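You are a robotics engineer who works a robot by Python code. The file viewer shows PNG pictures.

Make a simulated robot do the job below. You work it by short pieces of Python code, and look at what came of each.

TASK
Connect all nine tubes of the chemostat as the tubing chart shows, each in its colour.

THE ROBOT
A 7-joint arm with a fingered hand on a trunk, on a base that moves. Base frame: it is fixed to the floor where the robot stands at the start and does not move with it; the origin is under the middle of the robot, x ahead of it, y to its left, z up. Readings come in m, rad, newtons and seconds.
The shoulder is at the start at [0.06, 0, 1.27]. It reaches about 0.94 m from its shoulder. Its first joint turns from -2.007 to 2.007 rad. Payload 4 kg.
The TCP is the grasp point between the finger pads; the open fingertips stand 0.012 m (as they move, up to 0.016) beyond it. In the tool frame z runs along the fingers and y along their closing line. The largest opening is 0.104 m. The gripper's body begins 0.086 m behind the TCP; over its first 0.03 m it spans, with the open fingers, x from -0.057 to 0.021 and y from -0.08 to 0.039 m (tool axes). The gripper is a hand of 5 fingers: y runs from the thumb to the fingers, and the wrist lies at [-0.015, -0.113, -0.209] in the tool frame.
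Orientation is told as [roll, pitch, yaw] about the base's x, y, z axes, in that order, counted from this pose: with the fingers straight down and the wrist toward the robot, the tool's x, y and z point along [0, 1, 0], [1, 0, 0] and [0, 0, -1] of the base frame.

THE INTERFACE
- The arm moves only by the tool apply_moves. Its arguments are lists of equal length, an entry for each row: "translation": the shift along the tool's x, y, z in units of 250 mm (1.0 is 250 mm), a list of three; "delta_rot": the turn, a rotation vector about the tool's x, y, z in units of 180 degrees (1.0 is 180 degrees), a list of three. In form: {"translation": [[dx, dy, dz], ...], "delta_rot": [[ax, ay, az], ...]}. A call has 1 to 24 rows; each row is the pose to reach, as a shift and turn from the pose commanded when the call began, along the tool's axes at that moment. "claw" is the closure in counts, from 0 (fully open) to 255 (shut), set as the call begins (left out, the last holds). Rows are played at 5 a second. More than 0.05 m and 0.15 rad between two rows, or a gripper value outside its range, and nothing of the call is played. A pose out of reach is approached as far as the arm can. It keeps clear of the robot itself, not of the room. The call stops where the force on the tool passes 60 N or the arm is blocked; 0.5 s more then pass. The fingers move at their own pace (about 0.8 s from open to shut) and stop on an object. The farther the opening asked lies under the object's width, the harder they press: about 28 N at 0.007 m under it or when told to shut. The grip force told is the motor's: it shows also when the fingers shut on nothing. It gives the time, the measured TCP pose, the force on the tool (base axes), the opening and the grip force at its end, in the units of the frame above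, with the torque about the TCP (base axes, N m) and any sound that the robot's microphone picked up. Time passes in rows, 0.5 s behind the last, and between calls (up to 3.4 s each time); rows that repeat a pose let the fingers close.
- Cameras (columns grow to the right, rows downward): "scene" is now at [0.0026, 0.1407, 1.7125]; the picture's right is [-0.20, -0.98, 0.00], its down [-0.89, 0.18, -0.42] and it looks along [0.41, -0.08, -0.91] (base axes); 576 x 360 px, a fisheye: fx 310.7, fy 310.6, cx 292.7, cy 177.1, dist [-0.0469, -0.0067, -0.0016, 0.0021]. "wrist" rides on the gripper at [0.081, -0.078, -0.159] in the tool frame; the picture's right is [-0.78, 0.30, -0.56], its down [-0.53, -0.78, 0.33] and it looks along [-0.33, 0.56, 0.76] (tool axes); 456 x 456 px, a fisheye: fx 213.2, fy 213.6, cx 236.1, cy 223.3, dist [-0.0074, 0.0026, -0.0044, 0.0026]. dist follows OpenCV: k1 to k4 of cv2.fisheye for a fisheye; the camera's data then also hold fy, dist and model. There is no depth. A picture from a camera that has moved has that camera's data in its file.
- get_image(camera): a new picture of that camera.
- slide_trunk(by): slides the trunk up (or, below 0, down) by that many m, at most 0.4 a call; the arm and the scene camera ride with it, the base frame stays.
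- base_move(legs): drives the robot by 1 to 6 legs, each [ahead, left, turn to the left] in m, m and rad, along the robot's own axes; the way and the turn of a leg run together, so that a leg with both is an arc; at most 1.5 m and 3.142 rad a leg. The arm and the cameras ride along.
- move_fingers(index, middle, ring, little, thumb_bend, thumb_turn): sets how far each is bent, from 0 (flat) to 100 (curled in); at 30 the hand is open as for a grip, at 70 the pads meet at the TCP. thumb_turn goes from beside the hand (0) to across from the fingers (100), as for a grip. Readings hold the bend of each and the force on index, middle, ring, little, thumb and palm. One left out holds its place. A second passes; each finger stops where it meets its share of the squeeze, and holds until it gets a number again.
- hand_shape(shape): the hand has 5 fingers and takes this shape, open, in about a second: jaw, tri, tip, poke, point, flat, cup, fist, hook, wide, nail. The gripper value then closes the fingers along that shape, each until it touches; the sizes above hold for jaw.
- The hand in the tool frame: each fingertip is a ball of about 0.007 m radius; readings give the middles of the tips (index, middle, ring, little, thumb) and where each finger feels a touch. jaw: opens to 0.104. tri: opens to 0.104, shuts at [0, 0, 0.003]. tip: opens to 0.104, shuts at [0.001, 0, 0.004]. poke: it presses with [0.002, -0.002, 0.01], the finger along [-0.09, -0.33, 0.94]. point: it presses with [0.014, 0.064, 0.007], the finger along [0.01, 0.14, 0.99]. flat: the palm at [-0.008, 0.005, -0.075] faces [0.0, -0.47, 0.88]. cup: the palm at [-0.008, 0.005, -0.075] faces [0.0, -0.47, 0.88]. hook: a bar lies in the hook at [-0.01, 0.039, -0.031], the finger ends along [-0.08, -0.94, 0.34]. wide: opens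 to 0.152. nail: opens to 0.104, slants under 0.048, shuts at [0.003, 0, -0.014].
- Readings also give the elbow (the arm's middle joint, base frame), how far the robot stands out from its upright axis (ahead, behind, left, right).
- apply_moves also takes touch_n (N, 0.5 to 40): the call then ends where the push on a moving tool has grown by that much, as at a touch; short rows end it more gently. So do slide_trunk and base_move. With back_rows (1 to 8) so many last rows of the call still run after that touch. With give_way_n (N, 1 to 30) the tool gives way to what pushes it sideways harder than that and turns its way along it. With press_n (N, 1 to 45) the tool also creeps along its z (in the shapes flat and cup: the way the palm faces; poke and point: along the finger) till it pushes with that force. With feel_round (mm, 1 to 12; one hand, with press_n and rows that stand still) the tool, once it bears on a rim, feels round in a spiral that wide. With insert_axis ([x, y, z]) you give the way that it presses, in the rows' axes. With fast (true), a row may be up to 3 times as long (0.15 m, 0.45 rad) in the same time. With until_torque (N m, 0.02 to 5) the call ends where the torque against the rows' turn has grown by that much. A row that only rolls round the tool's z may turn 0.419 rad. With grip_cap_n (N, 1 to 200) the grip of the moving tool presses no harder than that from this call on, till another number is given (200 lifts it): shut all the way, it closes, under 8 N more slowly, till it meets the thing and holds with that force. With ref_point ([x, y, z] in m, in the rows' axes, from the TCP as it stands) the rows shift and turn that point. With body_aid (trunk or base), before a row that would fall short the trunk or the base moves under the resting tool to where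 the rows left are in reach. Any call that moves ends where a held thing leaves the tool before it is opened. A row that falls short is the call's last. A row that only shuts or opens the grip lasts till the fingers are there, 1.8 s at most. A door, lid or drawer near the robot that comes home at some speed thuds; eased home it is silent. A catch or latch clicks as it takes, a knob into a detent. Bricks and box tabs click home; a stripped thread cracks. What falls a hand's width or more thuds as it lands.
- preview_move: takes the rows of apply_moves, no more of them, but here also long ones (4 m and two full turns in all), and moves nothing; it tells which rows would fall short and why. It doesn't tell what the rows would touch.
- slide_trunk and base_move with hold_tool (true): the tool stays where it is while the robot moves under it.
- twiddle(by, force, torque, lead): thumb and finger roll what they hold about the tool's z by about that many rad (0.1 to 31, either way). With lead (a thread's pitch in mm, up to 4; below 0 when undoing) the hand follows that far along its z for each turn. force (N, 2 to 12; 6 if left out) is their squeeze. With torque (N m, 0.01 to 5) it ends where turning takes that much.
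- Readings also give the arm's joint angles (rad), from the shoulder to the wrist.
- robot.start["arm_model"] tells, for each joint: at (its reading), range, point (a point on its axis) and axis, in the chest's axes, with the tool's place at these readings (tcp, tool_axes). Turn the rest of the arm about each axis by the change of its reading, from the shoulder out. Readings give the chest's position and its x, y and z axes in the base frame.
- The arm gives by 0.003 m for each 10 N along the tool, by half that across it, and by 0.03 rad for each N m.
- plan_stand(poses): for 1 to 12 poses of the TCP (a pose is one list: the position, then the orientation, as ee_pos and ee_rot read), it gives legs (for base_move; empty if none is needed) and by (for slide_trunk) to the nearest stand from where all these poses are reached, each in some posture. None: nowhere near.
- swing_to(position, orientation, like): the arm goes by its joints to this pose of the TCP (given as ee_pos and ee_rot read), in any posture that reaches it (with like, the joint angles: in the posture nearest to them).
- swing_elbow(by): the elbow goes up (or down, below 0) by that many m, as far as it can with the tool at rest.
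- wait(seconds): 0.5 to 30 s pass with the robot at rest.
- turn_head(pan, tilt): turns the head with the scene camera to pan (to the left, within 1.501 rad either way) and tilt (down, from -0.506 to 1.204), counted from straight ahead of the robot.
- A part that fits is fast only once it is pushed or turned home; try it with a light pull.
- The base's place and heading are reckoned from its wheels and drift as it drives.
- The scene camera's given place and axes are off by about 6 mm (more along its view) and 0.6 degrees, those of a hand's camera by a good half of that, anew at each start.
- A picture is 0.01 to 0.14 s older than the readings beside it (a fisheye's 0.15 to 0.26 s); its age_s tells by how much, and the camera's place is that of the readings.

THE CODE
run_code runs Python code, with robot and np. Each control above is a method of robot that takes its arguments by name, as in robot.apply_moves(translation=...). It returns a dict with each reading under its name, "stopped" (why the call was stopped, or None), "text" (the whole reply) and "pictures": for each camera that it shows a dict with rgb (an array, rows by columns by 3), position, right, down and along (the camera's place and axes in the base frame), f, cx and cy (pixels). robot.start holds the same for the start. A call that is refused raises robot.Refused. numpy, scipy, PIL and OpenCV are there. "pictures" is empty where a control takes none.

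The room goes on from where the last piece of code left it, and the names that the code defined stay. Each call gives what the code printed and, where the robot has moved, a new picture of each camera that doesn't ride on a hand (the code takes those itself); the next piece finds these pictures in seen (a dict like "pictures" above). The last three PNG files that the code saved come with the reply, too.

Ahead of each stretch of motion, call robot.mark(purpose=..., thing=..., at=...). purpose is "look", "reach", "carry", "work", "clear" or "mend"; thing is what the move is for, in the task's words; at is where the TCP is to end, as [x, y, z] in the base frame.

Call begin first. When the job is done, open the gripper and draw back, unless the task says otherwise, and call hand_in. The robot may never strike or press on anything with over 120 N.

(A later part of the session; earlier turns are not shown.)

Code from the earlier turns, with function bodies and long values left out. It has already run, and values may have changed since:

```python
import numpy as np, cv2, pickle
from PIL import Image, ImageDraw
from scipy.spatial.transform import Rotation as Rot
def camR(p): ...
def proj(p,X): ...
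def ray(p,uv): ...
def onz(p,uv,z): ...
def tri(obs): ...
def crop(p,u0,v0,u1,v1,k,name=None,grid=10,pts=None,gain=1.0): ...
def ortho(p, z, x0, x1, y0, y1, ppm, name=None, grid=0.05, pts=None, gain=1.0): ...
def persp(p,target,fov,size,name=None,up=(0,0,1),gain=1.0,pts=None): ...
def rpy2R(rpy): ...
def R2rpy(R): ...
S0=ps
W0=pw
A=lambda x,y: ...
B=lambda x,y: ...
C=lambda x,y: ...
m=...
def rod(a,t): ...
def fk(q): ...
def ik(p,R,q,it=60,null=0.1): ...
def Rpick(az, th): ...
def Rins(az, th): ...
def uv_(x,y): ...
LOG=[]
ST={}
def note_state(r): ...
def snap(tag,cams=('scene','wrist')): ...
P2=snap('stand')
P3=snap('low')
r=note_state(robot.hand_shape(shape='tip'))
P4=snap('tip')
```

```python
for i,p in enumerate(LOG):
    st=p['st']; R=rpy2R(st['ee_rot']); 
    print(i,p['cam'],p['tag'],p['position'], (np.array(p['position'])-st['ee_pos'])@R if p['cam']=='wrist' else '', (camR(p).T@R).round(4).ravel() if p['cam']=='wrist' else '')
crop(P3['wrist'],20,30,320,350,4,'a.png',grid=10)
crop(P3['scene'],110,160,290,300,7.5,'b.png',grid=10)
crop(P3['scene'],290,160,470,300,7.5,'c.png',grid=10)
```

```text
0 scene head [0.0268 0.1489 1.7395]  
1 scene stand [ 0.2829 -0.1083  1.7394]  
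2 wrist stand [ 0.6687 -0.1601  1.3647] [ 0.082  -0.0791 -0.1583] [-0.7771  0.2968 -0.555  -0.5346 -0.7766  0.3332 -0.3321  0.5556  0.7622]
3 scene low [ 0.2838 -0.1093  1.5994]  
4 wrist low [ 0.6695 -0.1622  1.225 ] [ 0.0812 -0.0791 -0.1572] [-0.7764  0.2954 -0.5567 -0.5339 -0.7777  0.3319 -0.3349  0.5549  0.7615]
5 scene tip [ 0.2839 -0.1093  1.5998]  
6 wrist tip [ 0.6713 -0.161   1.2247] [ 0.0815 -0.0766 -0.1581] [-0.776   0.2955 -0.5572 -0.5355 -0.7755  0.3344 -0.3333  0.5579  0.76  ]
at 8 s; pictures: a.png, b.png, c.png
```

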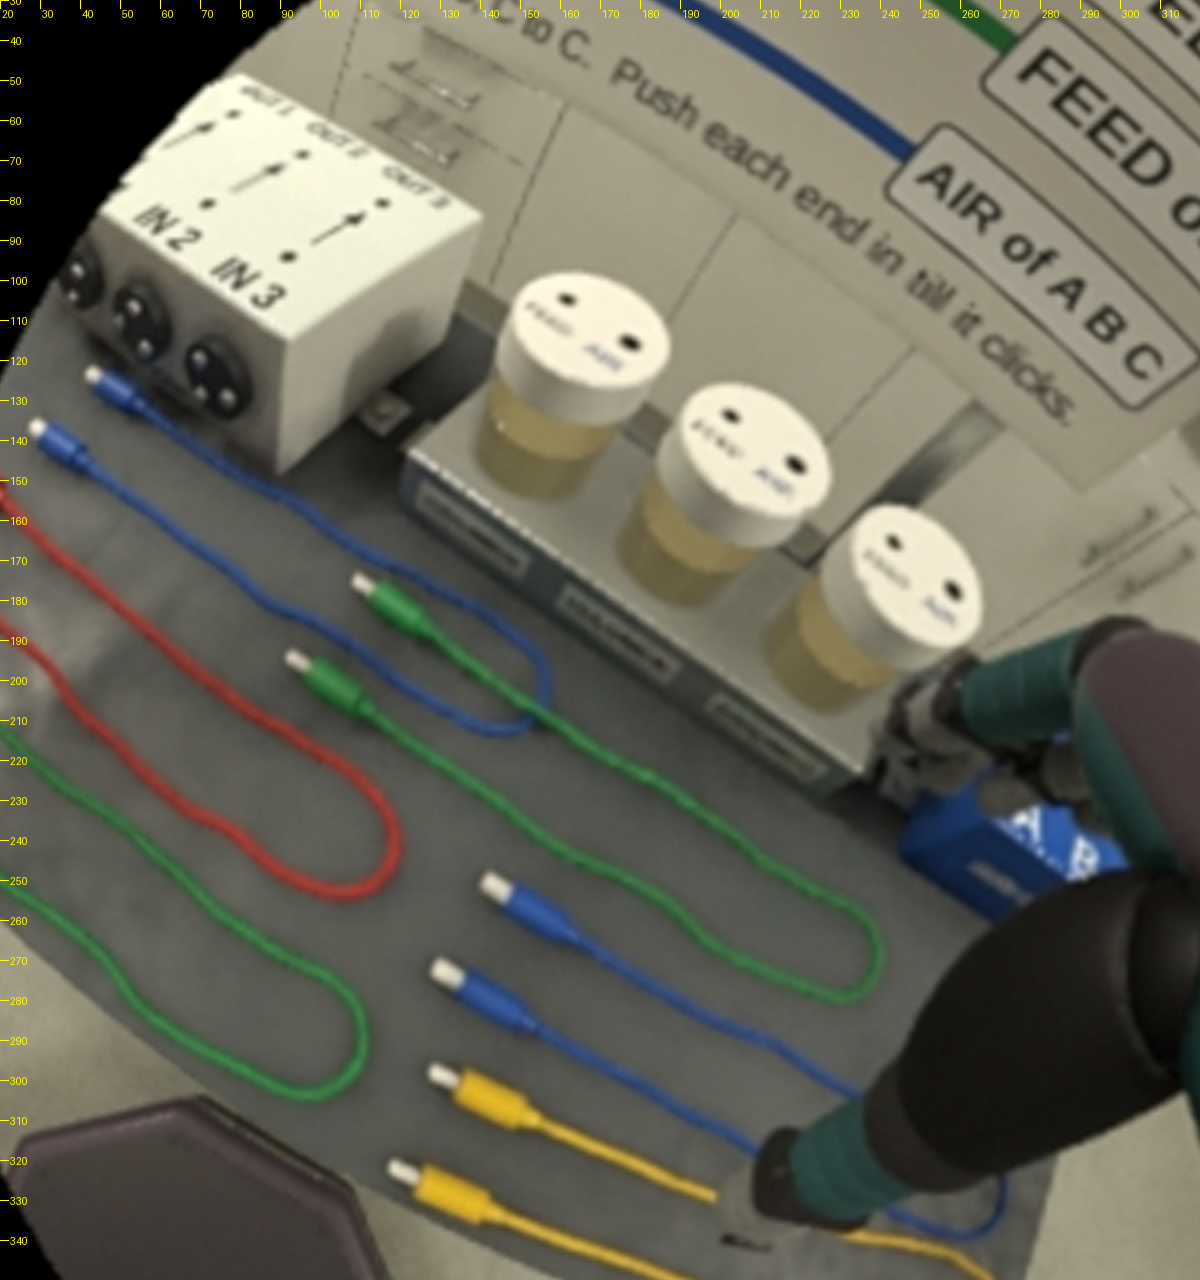

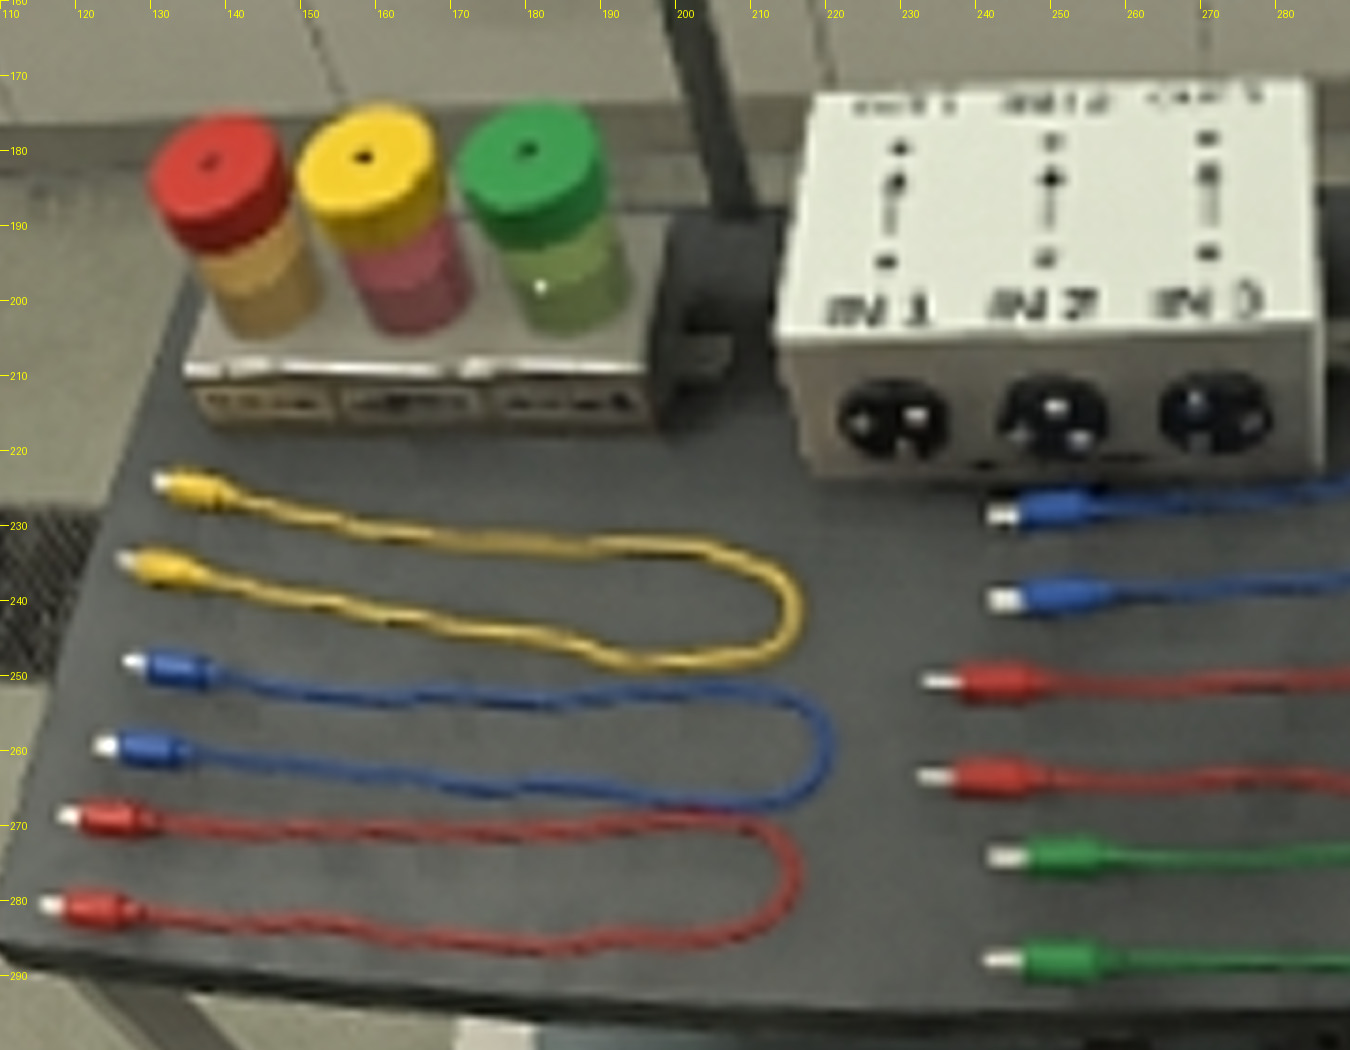

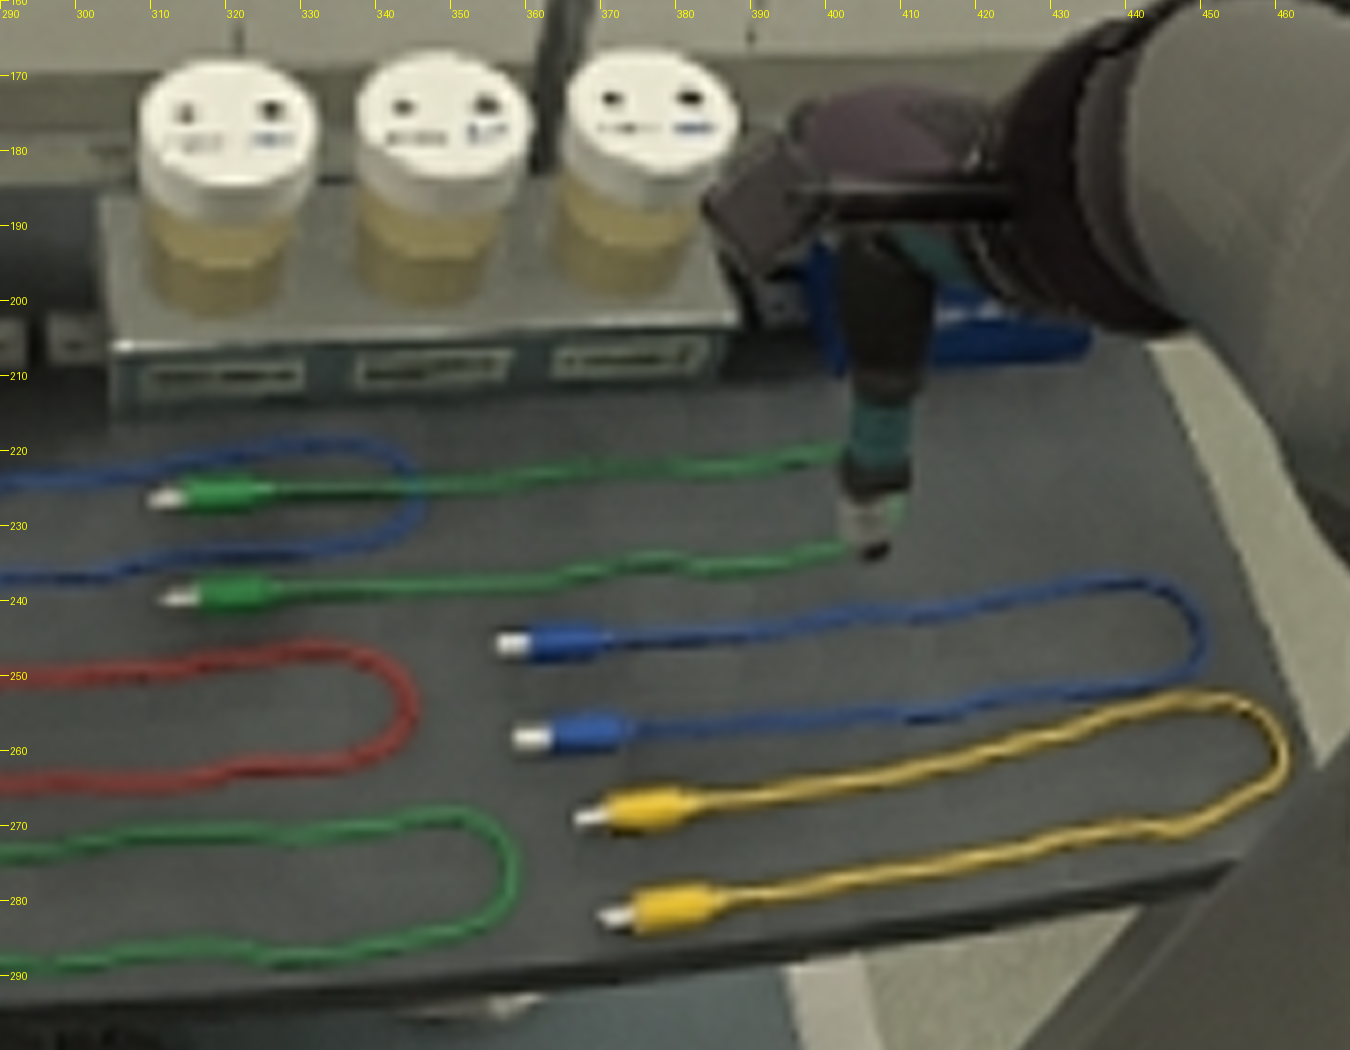

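```python
open('/workdir/runs/start0/ba.py','w').write('''
from scipy.optimize import least_squares
from scipy import ndimage as ndi
def blob(p,uv,kind,search=3,rad=2.5):
    im=p['rgb'].astype(float)
    u,v=uv; H,W=im.shape[:2]; m=int(search+rad*2+4)
    u0=int(round(u))-m; v0=int(round(v))-m
    if u0<0 or v0<0 or u0+2*m+1>W or v0+2*m+1>H: return None
    w=im[v0:v0+2*m+1,u0:u0+2*m+1]
    g=-w.max(2) if kind=='dark' else w.min(2)
    k=int(2*np.ceil(rad*1.2)+1)
    yy,xx=np.mgrid[0:2*m+1,0:2*m+1]
    ker=cv2.getStructuringElement(cv2.MORPH_ELLIPSE,(k+2,k+2))
    t=g-cv2.morphologyEx(g.astype(np.float32),cv2.MORPH_OPEN,ker)
    ts=ndi.gaussian_filter(t,rad*0.4)
    d=np.hypot(xx+u0-u,yy+v0-v)
    i=np.argmax(np.where(d<=search,ts,-1e9)); cy,cx=np.unravel_index(i,ts.shape)
    pk=t[np.hypot(xx-cx,yy-cy)<=1.5].max()
    for it in range(4):
        ww=np.clip(t-0.25*pk,0,None)*(np.hypot(xx-cx,yy-cy)<=rad+0.5)
        if ww.sum()<=0: return None
        cx=(ww*xx).sum()/ww.sum(); cy=(ww*yy).sum()/ww.sum()
    return np.array([cx+u0,cy+v0]),pk
def corr(p,mount,dp=None,base=None):
    R=camR(p); o=np.array(p['position'],float)
    o=o+R@mount[:3]; R=R@Rot.from_rotvec(mount[3:6]).as_matrix()
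    if dp is not None:
        Rr=Rot.from_rotvec(dp[3:]).as_matrix()
        c=np.array(p['st']['ee_pos']) if p['cam']=='wrist' else o
        o=c+Rr@(o-c)+dp[:3]; R=Rr@R
    if base is not None:
        Rb=Rot.from_rotvec([0,0,base[2]]).as_matrix(); o=Rb@o+[base[0],base[1],0]; R=Rb@R
    q=dict(p); q['position']=o; q['right'],q['down'],q['along']=R.T
    return q
''')
exec(open('/workdir/runs/start0/ba.py').read())
for p,c in ((S0,'scene'),(W0,'wrist')):
    p=dict(p); p['cam']=c; p['tag']='start'; p['st']={k:v for k,v in robot.start.items() if k not in('pictures','text')}; LOG.append(p)
Bq=lambda x,y:(110+x/7.5,160+y/7.5); Cq=lambda x,y:(290+x/7.5,160+y/7.5); Aq=lambda x,y:(20+x/4,30+y/4)
sc={'GLU':Bq(210,162),'LAC':Bq(363,156),'ACE':Bq(528,150),'OUT1':Bq(899,148),'OUT2':Bq(1051,141),'OUT3':Bq(1208,138),'IN1':Bq(886,262),'IN2':Bq(1046,259),'IN3':Bq(1208,252),
'FA':Cq(185,112),'AA':Cq(271,109),'FB':Cq(403,106),'AB':Cq(486,104),'FC':Cq(612,98),'AC':Cq(689,97),
'y1a':Bq(162,481),'y1b':Bq(126,560),'b1a':Bq(133,661),'b1b':Bq(105,745),'r1a':Bq(68,815),'r1b':Bq(51,905),'b2a':Bq(1003,515),'b2b':Bq(1006,599),'r2a':Bq(940,681),'r2b':Bq(935,776),'g1a':Bq(1008,856),'g1b':Bq(1003,960),
'g2a':Cq(165,498),'g2b':Cq(180,597),'b3a':Cq(512,643),'b3b':Cq(531,737),'y2a':Cq(591,817),'y2b':Cq(615,916)}
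wr={'OUT1':Aq(232,114),'OUT2':Aq(302,154),'OUT3':Aq(382,203),'IN2':Aq(208,204),'IN3':Aq(288,257),'FA':Aq(567,299),'AA':Aq(630,343),'FB':Aq(731,415),'AB':Aq(795,465),'FC':Aq(893,542),'AC':Aq(953,591),
'b2a':Aq(93,374),'b2b':Aq(37,427),'g2a':Aq(363,584),'g2b':Aq(297,660),'b3a':Aq(495,885),'b3b':Aq(445,972),'y2a':Aq(443,1077),'y2b':Aq(403,1172)}
for k in wr:
    X,e=tri([(LOG[3],sc[k]),(LOG[4],wr[k])]); print(k,X,e)
```

```text
OUT1 [0.8186 0.2745 0.9636] [array([ 0.05, -0.7 ]), array([-0.67,  0.76])]
OUT2 [0.843  0.2196 0.9623] [array([ 0.05, -0.58]), array([-0.58,  0.63])]
OUT3 [0.867  0.1632 0.9604] [array([ 0.07, -0.65]), array([-0.69,  0.71])]
IN2 [0.7848 0.1948 0.9633] [array([-0.01, -0.48]), array([-0.43,  0.6 ])]
IN3 [0.8089 0.1396 0.9616] [array([-0.  , -0.21]), array([-0.2 ,  0.28])]
FA [0.8949 0.0403 0.9889] [array([ 0.13, -0.64]), array([-0.83,  0.7 ])]
AA [0.912  0.0108 0.9845] [array([ 0.16, -0.65]), array([-0.89,  0.69])]
FB [ 0.9404 -0.0363  0.9764] [array([ 0.32, -0.91]), array([-1.36,  0.84])]
AB [ 0.9633 -0.067   0.967 ] [array([ 0.46, -1.  ]), array([-1.6 ,  0.77])]
FC [ 1.0053 -0.1177  0.9493] [array([ 1.08, -1.14]), array([-2.41,  0.29])]
AC [ 0.9956 -0.1522  0.9685] [array([ 2.29, -0.82]), array([-3.66, -1.35])]
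b2a [0.7207 0.1929 0.8835] [array([-0.03, -0.14]), array([-0.08,  0.19])]
b2b [0.6844 0.1744 0.8851] [array([0.04, 0.11]), array([ 0.05, -0.17])]
g2a [0.8013 0.0131 0.8704] [array([0.31, 0.69]), array([ 0.27, -1.17])]
g2b [ 0.7533 -0.0078  0.8788] [array([0.5, 0.8]), array([ 0.13, -1.56])]
b3a [ 0.7687 -0.1343  0.8838] [array([1.64, 0.94]), array([-1.26, -3.04])]
b3b [ 0.7281 -0.1495  0.8897] [array([1.69, 0.74]), array([-1.59, -2.91])]
y2a [ 0.6999 -0.178   0.8945] [array([2.14, 0.55]), array([-2.45, -3.19])]
y2b [ 0.6634 -0.1941  0.8962] [array([2.19, 0.4 ]), array([-2.7 , -3.04])]
at 8 s; pictures: none, as the robot has not moved
```

```python
PORTS=['GLU','LAC','ACE','OUT1','OUT2','OUT3','IN1','IN2','IN3','FA','AA','FB','AB','FC','AC','PA','PB','PC']
OBS=[]  # (log index, name, uv, sigma)
def kind(k): return 'dark' if k in PORTS else 'white'
def add(i,k,uv,search=2.5,rad=None,sig=None):
    p=LOG[i]
    if rad is None: rad=(1.8 if kind(k)=='dark' else 2.8) if p['cam']=='scene' else (3.0 if kind(k)=='dark' else 4.5)
    b=blob(p,uv,kind(k),search,rad)
    if b is None or b[1]<12: return None
    OBS.append((i,k,b[0],sig or (0.25 if kind(k)=='dark' else 0.35))); return b
for k,uv in sc.items(): add(3,k,uv); add(5,k,uv)
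for k,uv in wr.items(): add(4,k,uv); add(6,k,uv)
D=lambda x,y:(120+x/4,90+y/4); E=lambda x,y:(x/2.6,y/2.6)
s1={'GLU':D(126,485),'LAC':D(201,484),'ACE':D(283,484),'OUT1':D(463,479),'OUT2':D(537,475),'OUT3':D(611,474),'IN1':D(458,538),'IN2':D(535,537),'IN3':D(612,535),'FA':D(769,468),'AA':D(809,466),'FB':D(872,463),'AB':D(913,462),'FC':D(974,458),'AC':D(1012,457),'PA':D(1115,490),'PC':D(1197,484),
'y1a':D(104,632),'y1b':D(90,672),'b1a':D(97,724),'b1b':D(85,763),'r1a':D(70,799),'r1b':D(63,843),'b2a':D(514,654),'b2b':D(516,695),'r2a':D(487,736),'r2b':D(486,781),'g1a':D(521,820),'g1b':D(520,869),'g2a':D(760,645),'g2b':D(765,694),'b3a':D(921,718),'b3b':D(929,763),'y2a':D(958,800),'y2b':D(968,848)}
w1={'OUT1':E(191,277),'OUT2':E(231,304),'OUT3':E(274,336),'IN1':E(145,311),'IN2':E(183,342),'IN3':E(227,375),'FA':E(365,403),'AA':E(397,426),'FB':E(447,461),'AB':E(480,485),'FC':E(530,521),'AC':E(563,544),'PA':E(623,629),'PB':E(655,650),'PC':E(685,670),
'b2a':E(133,425),'b2b':E(107,457),'r2a':E(69,473),'r2b':E(42,506),'g1a':E(35,550),'g2a':E(278,538),'g2b':E(249,581),'b3a':E(345,689),'b3b':E(323,730),'y2a':E(322,777),'y2b':E(303,821)}
for k,uv in s1.items(): add(1,k,uv)
for k,uv in w1.items(): add(2,k,uv,rad=2.3 if kind(k)=='dark' else 3.3)
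ren={'botG':'ACE','AL':'FA','AR':'AA','BL':'FB','BR':'AB','CL':'FC','CR':'AC','airA':'PA','airB':'PB'}
for k,(a,b) in m.items():
    add(7,ren.get(k,k),a,search=1.5,rad=1.6 if k[0] not in 'brgy' or k=='botG' else 2.3); add(8,ren.get(k,k),b,search=1.5,rad=1.8 if k[0] not in 'brgy' or k=='botG' else 2.8)
for k,uv in {'GLU':A(124,325),'LAC':A(268,238),'y1a':A(171,648),'y1b':A(191,724),'b1a':A(263,784),'b1b':A(290,858),'r1a':A(300,933),'r1b':A(338,1014),'PC':B(944,120)}.items(): add(7,k,uv,search=1.5)
PT={}
for k in set(o[1] for o in OBS):
    ob=[(LOG[i],uv) for i,n,uv,s in OBS if n==k]
    PT[k]=onz(ob[0][0],ob[0][1],0.96 if k in PORTS else 0.87)[0]
MOUNT={'scene':np.zeros(6),'wrist':np.zeros(6)}; DP={}; BASE0=np.zeros(3)
GROUPS=[['GLU','LAC','ACE'],['OUT1','OUT2','OUT3','IN1','IN2','IN3'],['FA','AA','FB','AB','FC','AC'],['PA','PB','PC']]
from scipy.sparse import lil_matrix
def bundle(verbose=True):
    global BASE0
    names=sorted(set(o[1] for o in OBS)); ims=sorted(set(o[0] for o in OBS))
    ni={k:j for j,k in enumerate(names)}
    x0=np.r_[MOUNT['scene'],MOUNT['wrist'],BASE0,np.concatenate([DP.get(i,np.zeros(6)) for i in ims]),np.concatenate([PT[k] for k in names])]
    byim={i:[o for o in OBS if o[0]==i] for i in ims}
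    oP=15+6*len(ims)
    groups=GROUPS+[[k for k in names if k not in PORTS and len(k)==3]]
    def f(x,ret=False):
        P=x[oP:].reshape(-1,3); res=[]; det=[]
        for j,i in enumerate(ims):
            p=LOG[i]; dp=x[15+6*j:21+6*j]
            q=corr(p,x[0:6] if p['cam']=='scene' else x[6:12],dp,x[12:15] if p['tag'] in('start','head') else None)
            ob=byim[i]; e=proj(q,P[[ni[o[1]] for o in ob]])-np.array([o[2] for o in ob])
            det.append(e); z=(e/np.array([o[3] for o in ob])[:,None]).ravel()
            res.append(np.sign(z)*np.sqrt(2*4*(np.sqrt(1+z*z/4)-1)))
            res.append(dp/([0.0007]*3+[0.002]*3 if p['cam']=='wrist' else [0.0007]*3+[0.001]*3))
        res.append(x[0:6]/[0.004,0.004,0.008,0.007,0.007,0.007]); res.append(x[6:12]/[0.0025,0.0025,0.004,0.004,0.004,0.004]); res.append(x[12:15]/[0.02,0.02,0.03])
        for g in groups:
            z=P[[ni[k] for k in g if k in ni],2]; res.append((z-z.mean())/0.0005)
        if ret: return det
        return np.concatenate(res)
    s=least_squares(f,x0,x_scale=0.001,max_nfev=30)
    x=s.x; MOUNT['scene']=x[0:6]; MOUNT['wrist']=x[6:12]; BASE0=x[12:15]
    for j,i in enumerate(ims): DP[i]=x[15+6*j:21+6*j]
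    for k in names: PT[k]=x[oP+3*ni[k]:oP+3*ni[k]+3]
    cov=np.linalg.inv(s.jac.T@s.jac); sd=np.sqrt(np.diag(cov))
    if verbose:
        print('cost',s.cost,len(s.fun)); print('scene',x[0:6],sd[0:6]); print('wrist',x[6:12],sd[6:12]); print('base',x[12:15])
        for i,e in zip(ims,f(x,True)):
            print(i,LOG[i]['cam'],LOG[i]['tag'],len(e),'rms %.2f'%np.sqrt((e**2).mean()),np.round(DP[i]*1000,1),[(o[1],np.round(ee,1).tolist()) for o,ee in zip(byim[i],e) if np.abs(ee).max()>1.0])
    return {k:sd[oP+3*ni[k]:oP+3*ni[k]+3] for k in names}
SD=bundle()
for k in sorted(PT): print(k,PT[k],np.round(uv_(*PT[k][:2]),3),np.round(SD[k]*1000,1))
```

```text
cost 51.900788646829994 547
scene [0.0006 0.0014 0.0004 0.0034 0.014  0.0064] [0.0027 0.002  0.0031 0.0021 0.0027 0.0023]
wrist [ 0.0007 -0.0013  0.0066  0.0033  0.0018 -0.0015] [0.0022 0.0022 0.003  0.0026 0.0022 0.0024]
base [-0.0024  0.0005  0.0019]
1 scene stand 35 rms 0.15 [ 0.7 -0.1 -0.8 -0.3 -0.1 -0.9] []
2 wrist stand 26 rms 0.08 [ 1.  -1.3  0.1 -1.3 -2.2 -0.7] []
3 scene low 33 rms 0.14 [-0.3  0.1  1.5  0.7 -1.3  0.7] []
4 wrist low 19 rms 0.07 [-0.1  1.2  0.2  1.8  0.7  0.9] []
5 scene tip 33 rms 0.13 [-0.2  0.2 -0.3 -0.   0.5  0.5] []
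6 wrist tip 19 rms 0.07 [-1.  -0.2 -0.5 -0.8  1.3  0.1] []
7 scene start 34 rms 0.13 [-0.4 -0.1 -0.3 -0.2  0.9 -0.4] []
8 wrist start 25 rms 0.09 [ 0.4  0.1  0.1  0.1 -0.4  0.2] []
AA [ 0.894  -0.0045  1.0069] [ 0.83  -0.333] [3.2 2.5 3.4]
AB [ 0.924  -0.0806  1.007 ] [ 0.829 -0.415] [3.3 2.5 3.4]
AC [ 0.9545 -0.1566  1.0068] [ 0.83  -0.497] [3.5 2.5 3.4]
ACE [0.7401 0.3774 1.0067] [0.827 0.078] [3.2 3.3 3.6]
FA [0.8821 0.025  1.007 ] [ 0.829 -0.301] [3.2 2.5 3.4]
FB [ 0.9125 -0.0508  1.0069] [ 0.83  -0.383] [3.3 2.5 3.4]
FC [ 0.9426 -0.127   1.0069] [ 0.83  -0.465] [3.4 2.5 3.4]
GLU [0.6885 0.5066 1.0066] [0.827 0.218] [3.2 3.8 3.6]
IN1 [0.7634 0.237  0.9729] [ 0.797 -0.061] [3.  2.9 3.5]
IN2 [0.7851 0.1816 0.973 ] [ 0.797 -0.12 ] [3.  2.7 3.5]
IN3 [0.8071 0.1261 0.9729] [ 0.797 -0.18 ] [3.  2.6 3.5]
LAC [0.7152 0.4421 1.0066] [0.828 0.148] [3.2 3.6 3.6]
OUT1 [0.819  0.2591 0.9729] [ 0.857 -0.061] [3.2 3.  3.5]
OUT2 [0.8408 0.2036 0.973 ] [ 0.857 -0.12 ] [3.2 2.9 3.5]
OUT3 [0.8627 0.148  0.973 ] [ 0.857 -0.18 ] [3.2 2.7 3.5]
PA [ 0.99   -0.2532  0.9569] [ 0.827 -0.6  ] [3.8 2.8 3.9]
PB [ 1.0049 -0.2907  0.9568] [ 0.827 -0.64 ] [4.  2.9 3.9]
PC [ 1.0199 -0.3278  0.9568] [ 0.828 -0.68 ] [4.  3.  3.9]
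b1a [0.5252 0.4788 0.8931] [0.665 0.252] [3.  3.7 3.8]
b1b [0.488  0.4671 0.8931] [0.626 0.255] [3.  3.7 3.8]
b2a [0.725  0.1807 0.8928] [ 0.741 -0.099] [3.  2.8 3.8]
b2b [0.6889 0.1644 0.8931] [ 0.701 -0.101] [2.9 2.7 3.8]
b3a [ 0.7699 -0.1396  0.8932] [ 0.664 -0.413] [3.  2.4 3.8]
b3b [ 0.7325 -0.1538  0.8931] [ 0.624 -0.413] [2.9 2.4 3.8]
g1a [0.5903 0.1202 0.893 ] [ 0.593 -0.106] [2.7 2.5 3.8]
g1b [0.5531 0.1056 0.8931] [ 0.553 -0.105] [2.7 2.5 3.8]
g2a [0.7961 0.0004 0.893 ] [ 0.74  -0.293] [3.1 2.5 3.8]
g2b [ 0.7534 -0.0169  0.8932] [ 0.694 -0.293] [2.9 2.4 3.8]
r1a [0.4537 0.4634 0.8931] [0.592 0.264] [3.  3.6 3.8]
r1b [0.417  0.4472 0.893 ] [0.552 0.262] [3.  3.6 3.8]
r2a [0.6472 0.1714 0.893 ] [ 0.665 -0.079] [2.8 2.7 3.8]
r2b [0.6103 0.1566 0.8931] [ 0.625 -0.079] [2.8 2.6 3.8]
y1a [0.6043 0.523  0.893 ] [0.754 0.264] [3.2 4.  3.8]
y1b [0.5643 0.5132 0.8931] [0.714 0.269] [3.1 3.9 3.8]
y2a [ 0.706  -0.1821  0.8932] [ 0.589 -0.429] [2.9 2.4 3.8]
y2b [ 0.6696 -0.1986  0.893 ] [ 0.549 -0.431] [2.8 2.4 3.8]
at 8 s; pictures: none, as the robot has not moved
```

```python
a0=0.378
U=np.array([np.cos(a0),np.sin(a0),0]); V=np.array([-np.sin(a0),np.cos(a0),0]); Z=np.array([0,0,1.])
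def W_(u,v,z): return u*U+v*V+z*Z
def C_(X): X=np.array(X); return np.stack([X@U,X@V,X[...,2]],-1)
def cp(i):
    if isinstance(i,dict): return corr(i,MOUNT[i['cam']])
    p=LOG[i]; return corr(p,MOUNT[p['cam']],DP.get(i),BASE0 if p['tag'] in('start','head') else None)
def plane(p,o,ex,ey,x0,x1,y0,y1,ppm,name=None,grid=0.05,pts=None,gain=1.0,lines=None):
    # picture: right=+ex, up=+ey
    W=int((x1-x0)*ppm);H=int((y1-y0)*ppm)
    xx,yy=np.meshgrid(x0+np.arange(W)/ppm,y1-np.arange(H)/ppm)
    uv=proj(p,o+xx.ravel()[:,None]*ex+yy.ravel()[:,None]*ey)
    im=cv2.remap(p['rgb'],uv[:,0].reshape(H,W).astype(np.float32),uv[:,1].reshape(H,W).astype(np.float32),cv2.INTER_CUBIC)
    I=Image.fromarray(np.clip(im*float(gain),0,255).astype(np.uint8)); Dr=ImageDraw.Draw(I)
    if grid:
        for i in range(int(np.ceil(x0/grid)),int(np.floor(x1/grid))+1):
            u=(i*grid-x0)*ppm; Dr.line([(u,0),(u,8)],fill=(255,255,0)); Dr.text((u+2,8),'%.3g'%(i*grid),fill=(255,255,0))
        for i in range(int(np.ceil(y0/grid)),int(np.floor(y1/grid))+1):
            v=(y1-i*grid)*ppm; Dr.line([(0,v),(8,v)],fill=(255,255,0)); Dr.text((10,v-5),'%.3g'%(i*grid),fill=(255,255,0))
    for q in (pts if pts is not None else []):
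        x=((q-o)@ex-x0)*ppm;y=(y1-(q-o)@ey)*ppm
        Dr.line([(x-4,y),(x+4,y)],fill=(255,0,255));Dr.line([(x,y-4),(x,y+4)],fill=(255,0,255))
    if name: I.save(name)
    return I
def top(p,z,u0,u1,v0,v1,ppm,name=None,**k):   # x label = -v
    return plane(p,z*Z,-V,U,-v1,-v0,u0,u1,ppm,name,**k)
top(cp(6),0.893,0.53,0.69,-0.52,-0.38,7000,'a.png',grid=0.01)
# chart corners
for nm,ob in {'chart BR':[(cp(1),D(1030,364)),(cp(2),E(632,503)),(cp(6),E(753,398))],'chart TR':[(cp(1),D(1110,29)),(cp(2),E(946,256))],'post top':[(cp(1),D(964,365)),(cp(2),E(583,447)),(cp(6),E(691,340))],
  'pump FR top':[(cp(3),Bq(1321,321)),(cp(4),Aq(288,340)),(cp(2),E(231,424))],'pump BR top':[(cp(3),Bq(1307,77)),(cp(4),Aq(481,215)),(cp(2),E(326,338))],'pump FR bot':[(cp(3),Bq(1322,468)),(cp(4),Aq(278,473))],
  'rack FL top':[(cp(3),Cq(112,347)),(cp(4),Aq(409,452))],'rack FR top':[(cp(3),Cq(738,321)),(cp(4),Aq(866,773)),(cp(2),E(524,632))]}.items():
    X,e=tri(ob); print(nm,C_(X),e)
print('table', C_(onz(cp(6),[E(695,991)],0.887)),C_(onz(cp(1),[D(28,857),D(120,505),D(1200,472)],0.887)))
I=Image.new('RGB',(1350,500))
for j,i in enumerate((4,6)):
    I.paste(plane(cp(i),0.79*U,-V,Z,0.26,0.53,0.88,0.93,5000,grid=0,gain=1.8),(0,250*j))
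I.save('b.png')
top(cp(5),0.893,0.5,0.95,-0.78,0.32,1300,'c.png')
```

```text
chart BR [ 0.8815 -0.5192  1.0495] [array([0.6 , 1.67]), array([-0.12, -3.85]), array([1.24, 1.7 ])]
chart TR [ 0.9085 -0.5252  1.3482] [array([-0.45, -0.03]), array([0.58, 0.58])]
post top [ 0.8952 -0.4643  1.0441] [array([-0.34,  0.17]), array([-0.49, -0.59]), array([1.29, 0.92])]
pump FR top [ 0.7615 -0.22    0.9739] [array([-0.28, -0.04]), array([ 0.08, -0.82]), array([0.22, 0.87])]
pump BR top [ 0.8866 -0.2198  0.9745] [array([-0.07,  0.08]), array([ 0.18, -0.2 ]), array([-0.01,  0.14])]
pump FR bot [ 0.7614 -0.2202  0.8879] [array([-0.03, -0.1 ]), array([-0.06,  0.15])]
rack FL top [ 0.789  -0.2749  0.9227] [array([0.04, 0.2 ]), array([ 0.16, -0.31])]
rack FR top [ 0.7819 -0.5228  0.9313] [array([ 0.27, -0.5 ]), array([-1.16,  0.31]), array([0.23, 0.03])]
table [[ 0.5371 -0.7351  0.887 ]] [[ 0.5384  0.2947  0.887 ]
 [ 0.9011  0.2863  0.887 ]
 [ 0.8947 -0.7311  0.887 ]]
at 8 s; pictures: a.png, b.png, c.png
```

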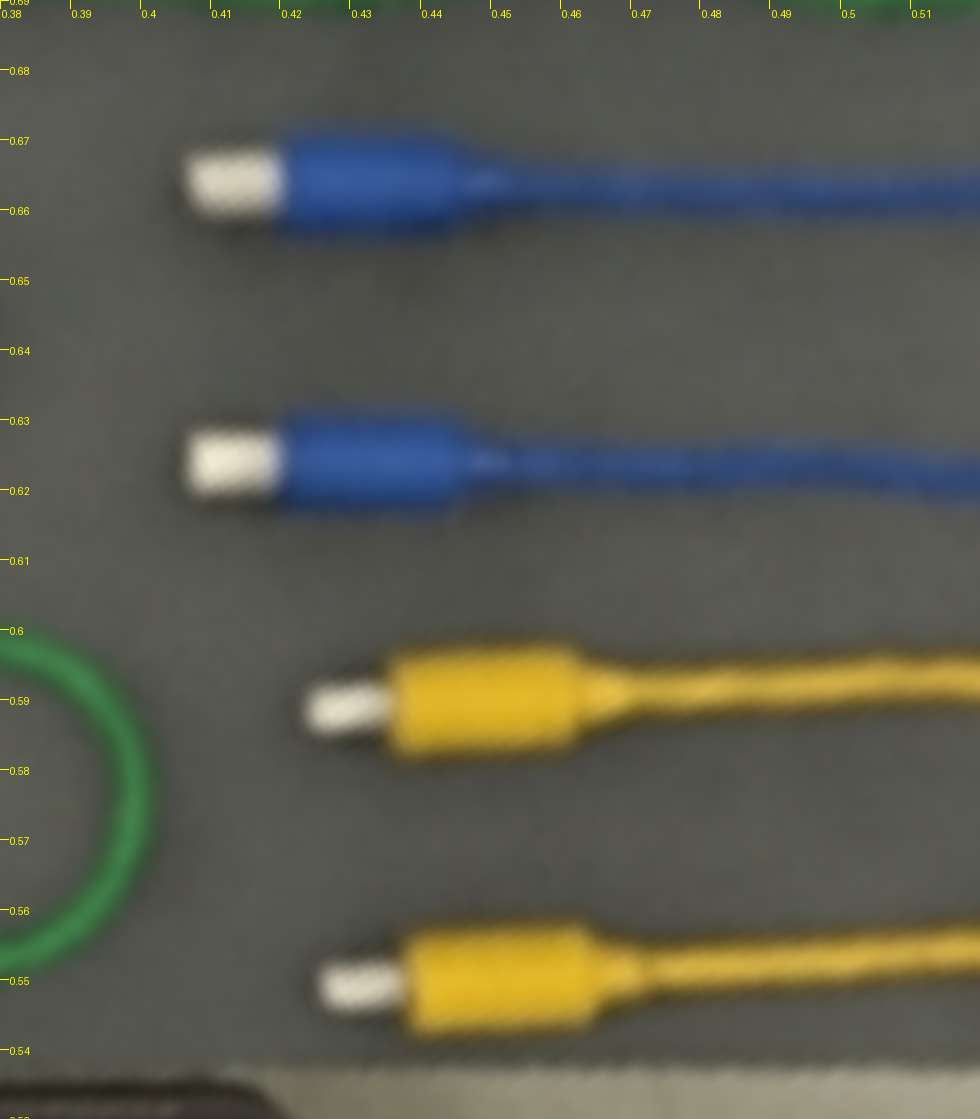

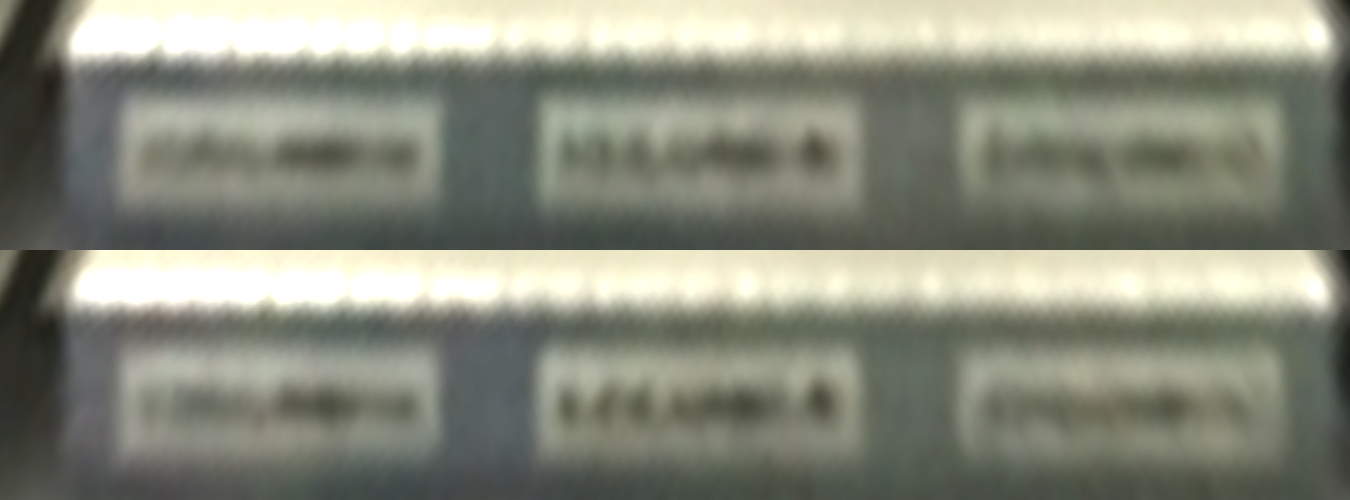

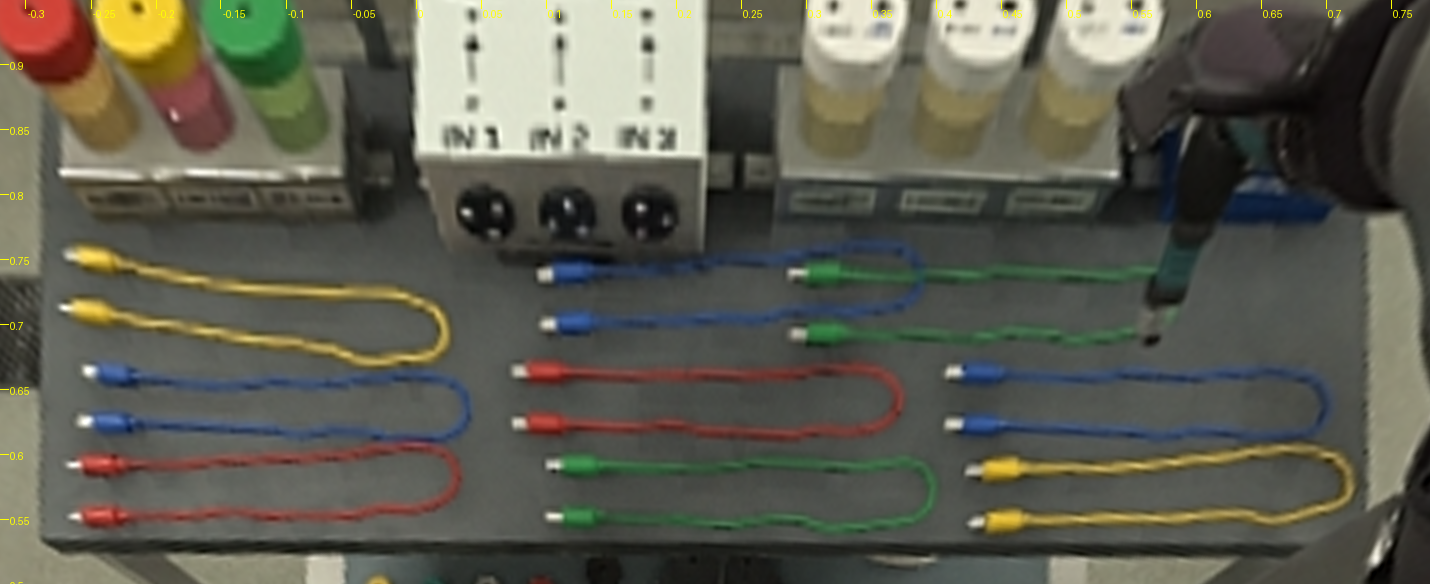

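```python
open('/workdir/runs/start0/m.py','w').write('''
from scipy.interpolate import PchipInterpolator, CubicSpline
from scipy.spatial.transform import Slerp, RotationSpline
CMD={}
def meas(): return np.array(ST['ee_pos']),rpy2R(ST['ee_rot'])
def blendR(Ra,Rb,w): return Rot.from_rotvec(w*Rot.from_matrix(Rb@Ra.T).as_rotvec()).as_matrix()@Ra
def fuse(p,R,w):
    CMD['p']=CMD['p']+w*(p-CMD['p']); CMD['R']=blendR(CMD['R'],R,w)
def to_rows(poses):
    p0,R0_=CMD['p'],CMD['R']
    tr=[((p-p0)@R0_/0.25).tolist() for p,R in poses]
    ro=[(Rot.from_matrix(R0_.T@R).as_rotvec()/np.pi).tolist() for p,R in poses]
    return tr,ro
def path(wps,dl=0.04,da=0.125,ease=(2,3),nmin=1):
    P=np.array([CMD['p']]+[w[0] for w in wps]); Rs=Rot.from_matrix([CMD['R']]+[w[1] for w in wps])
    seg=np.maximum(np.linalg.norm(np.diff(P,axis=0),axis=1)/dl,(Rs[1:]*Rs[:-1].inv()).magnitude()/da)
    s=np.r_[0,np.cumsum(np.maximum(seg,1e-3))]
    ss=np.linspace(0,s[-1],600)
    if len(P)>2:
        Pc=C_(P); Pd=PchipInterpolator(s,Pc)(ss); Pd=Pd[:,0:1]*U+Pd[:,1:2]*V+Pd[:,2:3]*Z
        rv=(Rs[0].inv()*Rs).as_rotvec(); Rd=Rs[0]*Rot.from_rotvec(PchipInterpolator(s,rv)(ss))
    else:
        Pd=P[0]+(P[1]-P[0])*(ss/s[-1])[:,None]; Rd=Slerp(s,Rs)(ss)
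    d=np.maximum(np.linalg.norm(np.diff(Pd,axis=0),axis=1)/dl,(Rd[1:]*Rd[:-1].inv()).magnitude()/da)
    c=np.r_[0,np.cumsum(d+1e-9)]; L=c[-1]
    for n in range(nmin,200):
        w=np.array([min(1,(i+1)/(ease[0]+1),(n-i)/(ease[1]+1)) for i in range(n)])
        if w.sum()>=L: break
    cs=np.cumsum(w)/w.sum()*L; t=np.clip(np.interp(cs,c,ss),0,ss[-1])
    return [(np.array([np.interp(x,ss,Pd[:,k]) for k in range(3)]),Slerp(ss,Rd)(x).as_matrix()) for x in t]
def brief(r):
    p,R=meas()
    extra=[l for l in r['text'].split(chr(10)) if not any(l.startswith(k) for k in ('time','ee_','contact_force','torque','width','grasp_force','shape','bend','finger forces','fingertips','joint','elbow','trunk','robot x','stands','chest','head'))]
    print('t',r['time'],'uvz',np.round(C_(p),4),'F(uvz)',np.round(C_(np.array(r['contact_force'])),1),'w',r['width'],'g',r['grasp_force'],'ff',r['finger forces'],'q',np.round(r['joint angles'],2),'stop',r['stopped'],extra)
def play(poses,w=0.3,**kw):
    r=None
    for i in range(0,len(poses),24):
        ch=poses[i:i+24]; tr,ro=to_rows(ch)
        r=note_state(robot.apply_moves(translation=tr,delta_rot=ro,**kw)); p,R=meas()
        if r['stopped'] or 'press_n' in kw or 'give_way_n' in kw:
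            CMD['p'],CMD['R']=p,R; brief(r); break
        CMD['p'],CMD['R']=ch[-1][0].copy(),ch[-1][1].copy()
        e=p-CMD['p']; er=Rot.from_matrix(R@CMD['R'].T).as_rotvec()
        brief(r); print('   err mm',np.round(C_(e)*1000,1),'mrad',np.round(er*1000,1))
        fuse(p,R,w if np.linalg.norm(e)<0.006 else 1.0)
    return r
def preview(poses):
    if len(poses)>24: poses=[poses[int(round(i))] for i in np.linspace(0,len(poses)-1,24)]
    tr,ro=to_rows(poses); r=robot.preview_move(translation=tr,delta_rot=ro); print(len(poses),'rows;',r['text']); return r
def wsnap(tag):
    o=snap(tag); return len(LOG)-2,len(LOG)-1
''')
exec(open('/workdir/runs/start0/m.py').read())
CMD['p'],CMD['R']=meas()
TH=np.radians(33)
def plug_az(i,k,z=0.893):
    # direction of a lying plug from the colour of its body
    return None
I=Image.new('RGB',(1350,450))
for j,i in enumerate((4,6,2)):
    I.paste(top(cp(i),0.889,0.70,0.78,-0.42,-0.34,5600,grid=0,gain=1.5),(450*j,0))
I.save('a.png')
d=V.copy(); g=PT['b3a']-0.021*d
Rp=Rpick(a0+np.pi/2,TH)
ps_=path([(g+0.045*Z-Rp@[0,0,0.005],Rp)])
preview(ps_)
Ri=Rins(a0+np.radians(-25),TH)
preview(ps_[-1:]+path([(W_(0.75,-0.6,1.03),blendR(Rp,Ri,0.6)),(PT['PC']+0.03*Z,Ri)])[-6:])
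```

```text
8 rows; every row is in reach
fingertips at the last pose, as now bent (base frame): [[0.832, -0.139, 0.941], [0.788, -0.193, 0.977], [0.791, -0.211, 0.975], [0.795, -0.224, 0.975], [0.723, -0.183, 0.941]]
7 rows; every row is in reach
fingertips at the last pose, as now bent (base frame): [[1.025, -0.27, 0.986], [0.985, -0.329, 1.021], [0.987, -0.333, 1.038], [0.987, -0.334, 1.051], [1.018, -0.388, 0.986]]
at 11 s; pictures: scene, a.png
```

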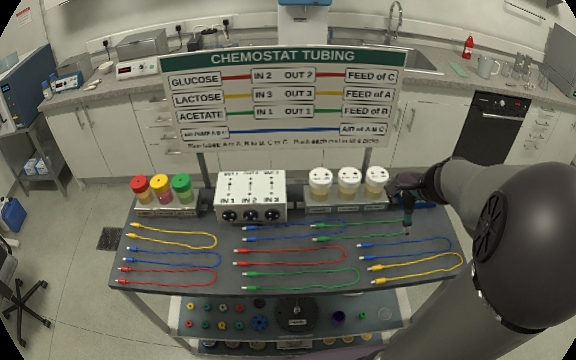

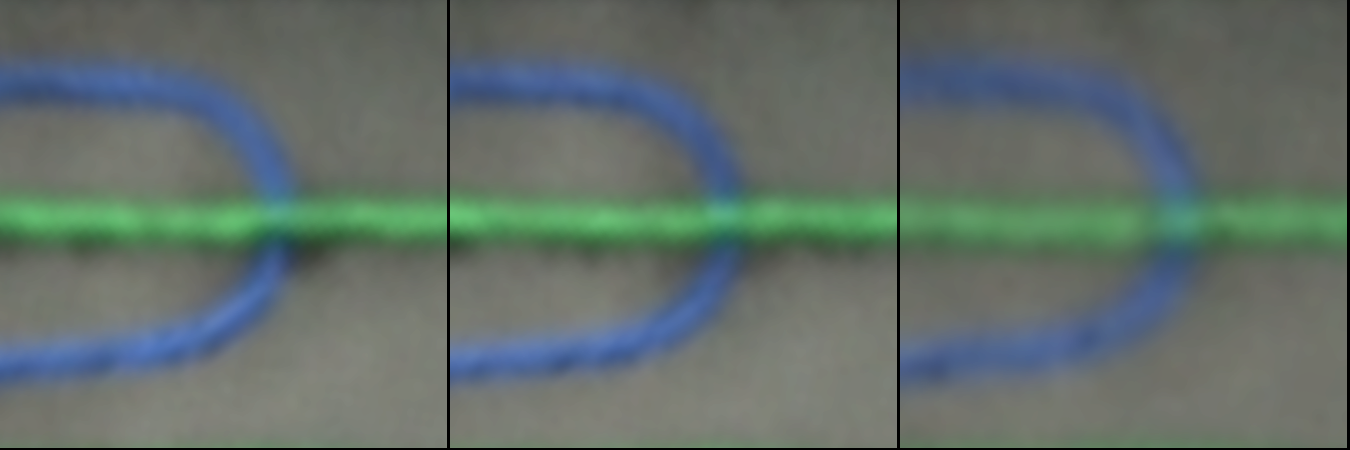

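```python
robot.mark(purpose='reach',thing='blue tube, first end',at=(g-Rp@[0,0,0.005]).tolist())
r=play(path([(g+0.035*Z-Rp@[0,0,0.005],Rp)]),claw=188)
print(r['fingertips'],r['bend'])
si,wi=wsnap('hover b3a')
p,R=meas()
tips_=[p+R@np.array(t) for t in r['fingertips']]
print(C_(np.array(tips_)))
crop(LOG[wi],0,0,456,456,2.6,'a.png',grid=20,pts=proj(cp(wi),[PT[k] for k in PT]+tips_))
crop(LOG[wi],150,190,290,330,8,'b.png',grid=10,pts=proj(cp(wi),[PT[k] for k in PT]+tips_))
crop(LOG[si],300,150,460,300,7,'c.png',grid=10,pts=proj(cp(si),tips_))
```

```text
t 14.0 uvz [ 0.6652 -0.439   0.9333] F(uvz) [0.  0.1 0. ] w 0.0241 g 0.1 ff [0.0, 0.1, 0.0, 0.0, 0.1, 0.0] q [ 0.66  0.62  0.02  2.06  1.44  0.78 -1.68] stop None []
   err mm [ 1.2 -1.4  0.9] mrad [-0.3  0.9  1. ]
[[0.0012, 0.0196, 0.0041], [-0.0091, -0.0044, -0.0472], [-0.0249, -0.0075, -0.0552], [-0.0352, -0.0079, -0.0619], [-0.0004, -0.0225, 0.003]] [59.0, 93.0, 95.0, 96.0, 61.0, 100.0]
[[ 0.6848 -0.4357  0.9305]
 [ 0.6609 -0.4724  0.9679]
 [ 0.6578 -0.49    0.966 ]
 [ 0.6574 -0.5023  0.966 ]
 [ 0.6427 -0.4377  0.9306]]
at 14 s; pictures: scene, a.png, b.png, c.png
```

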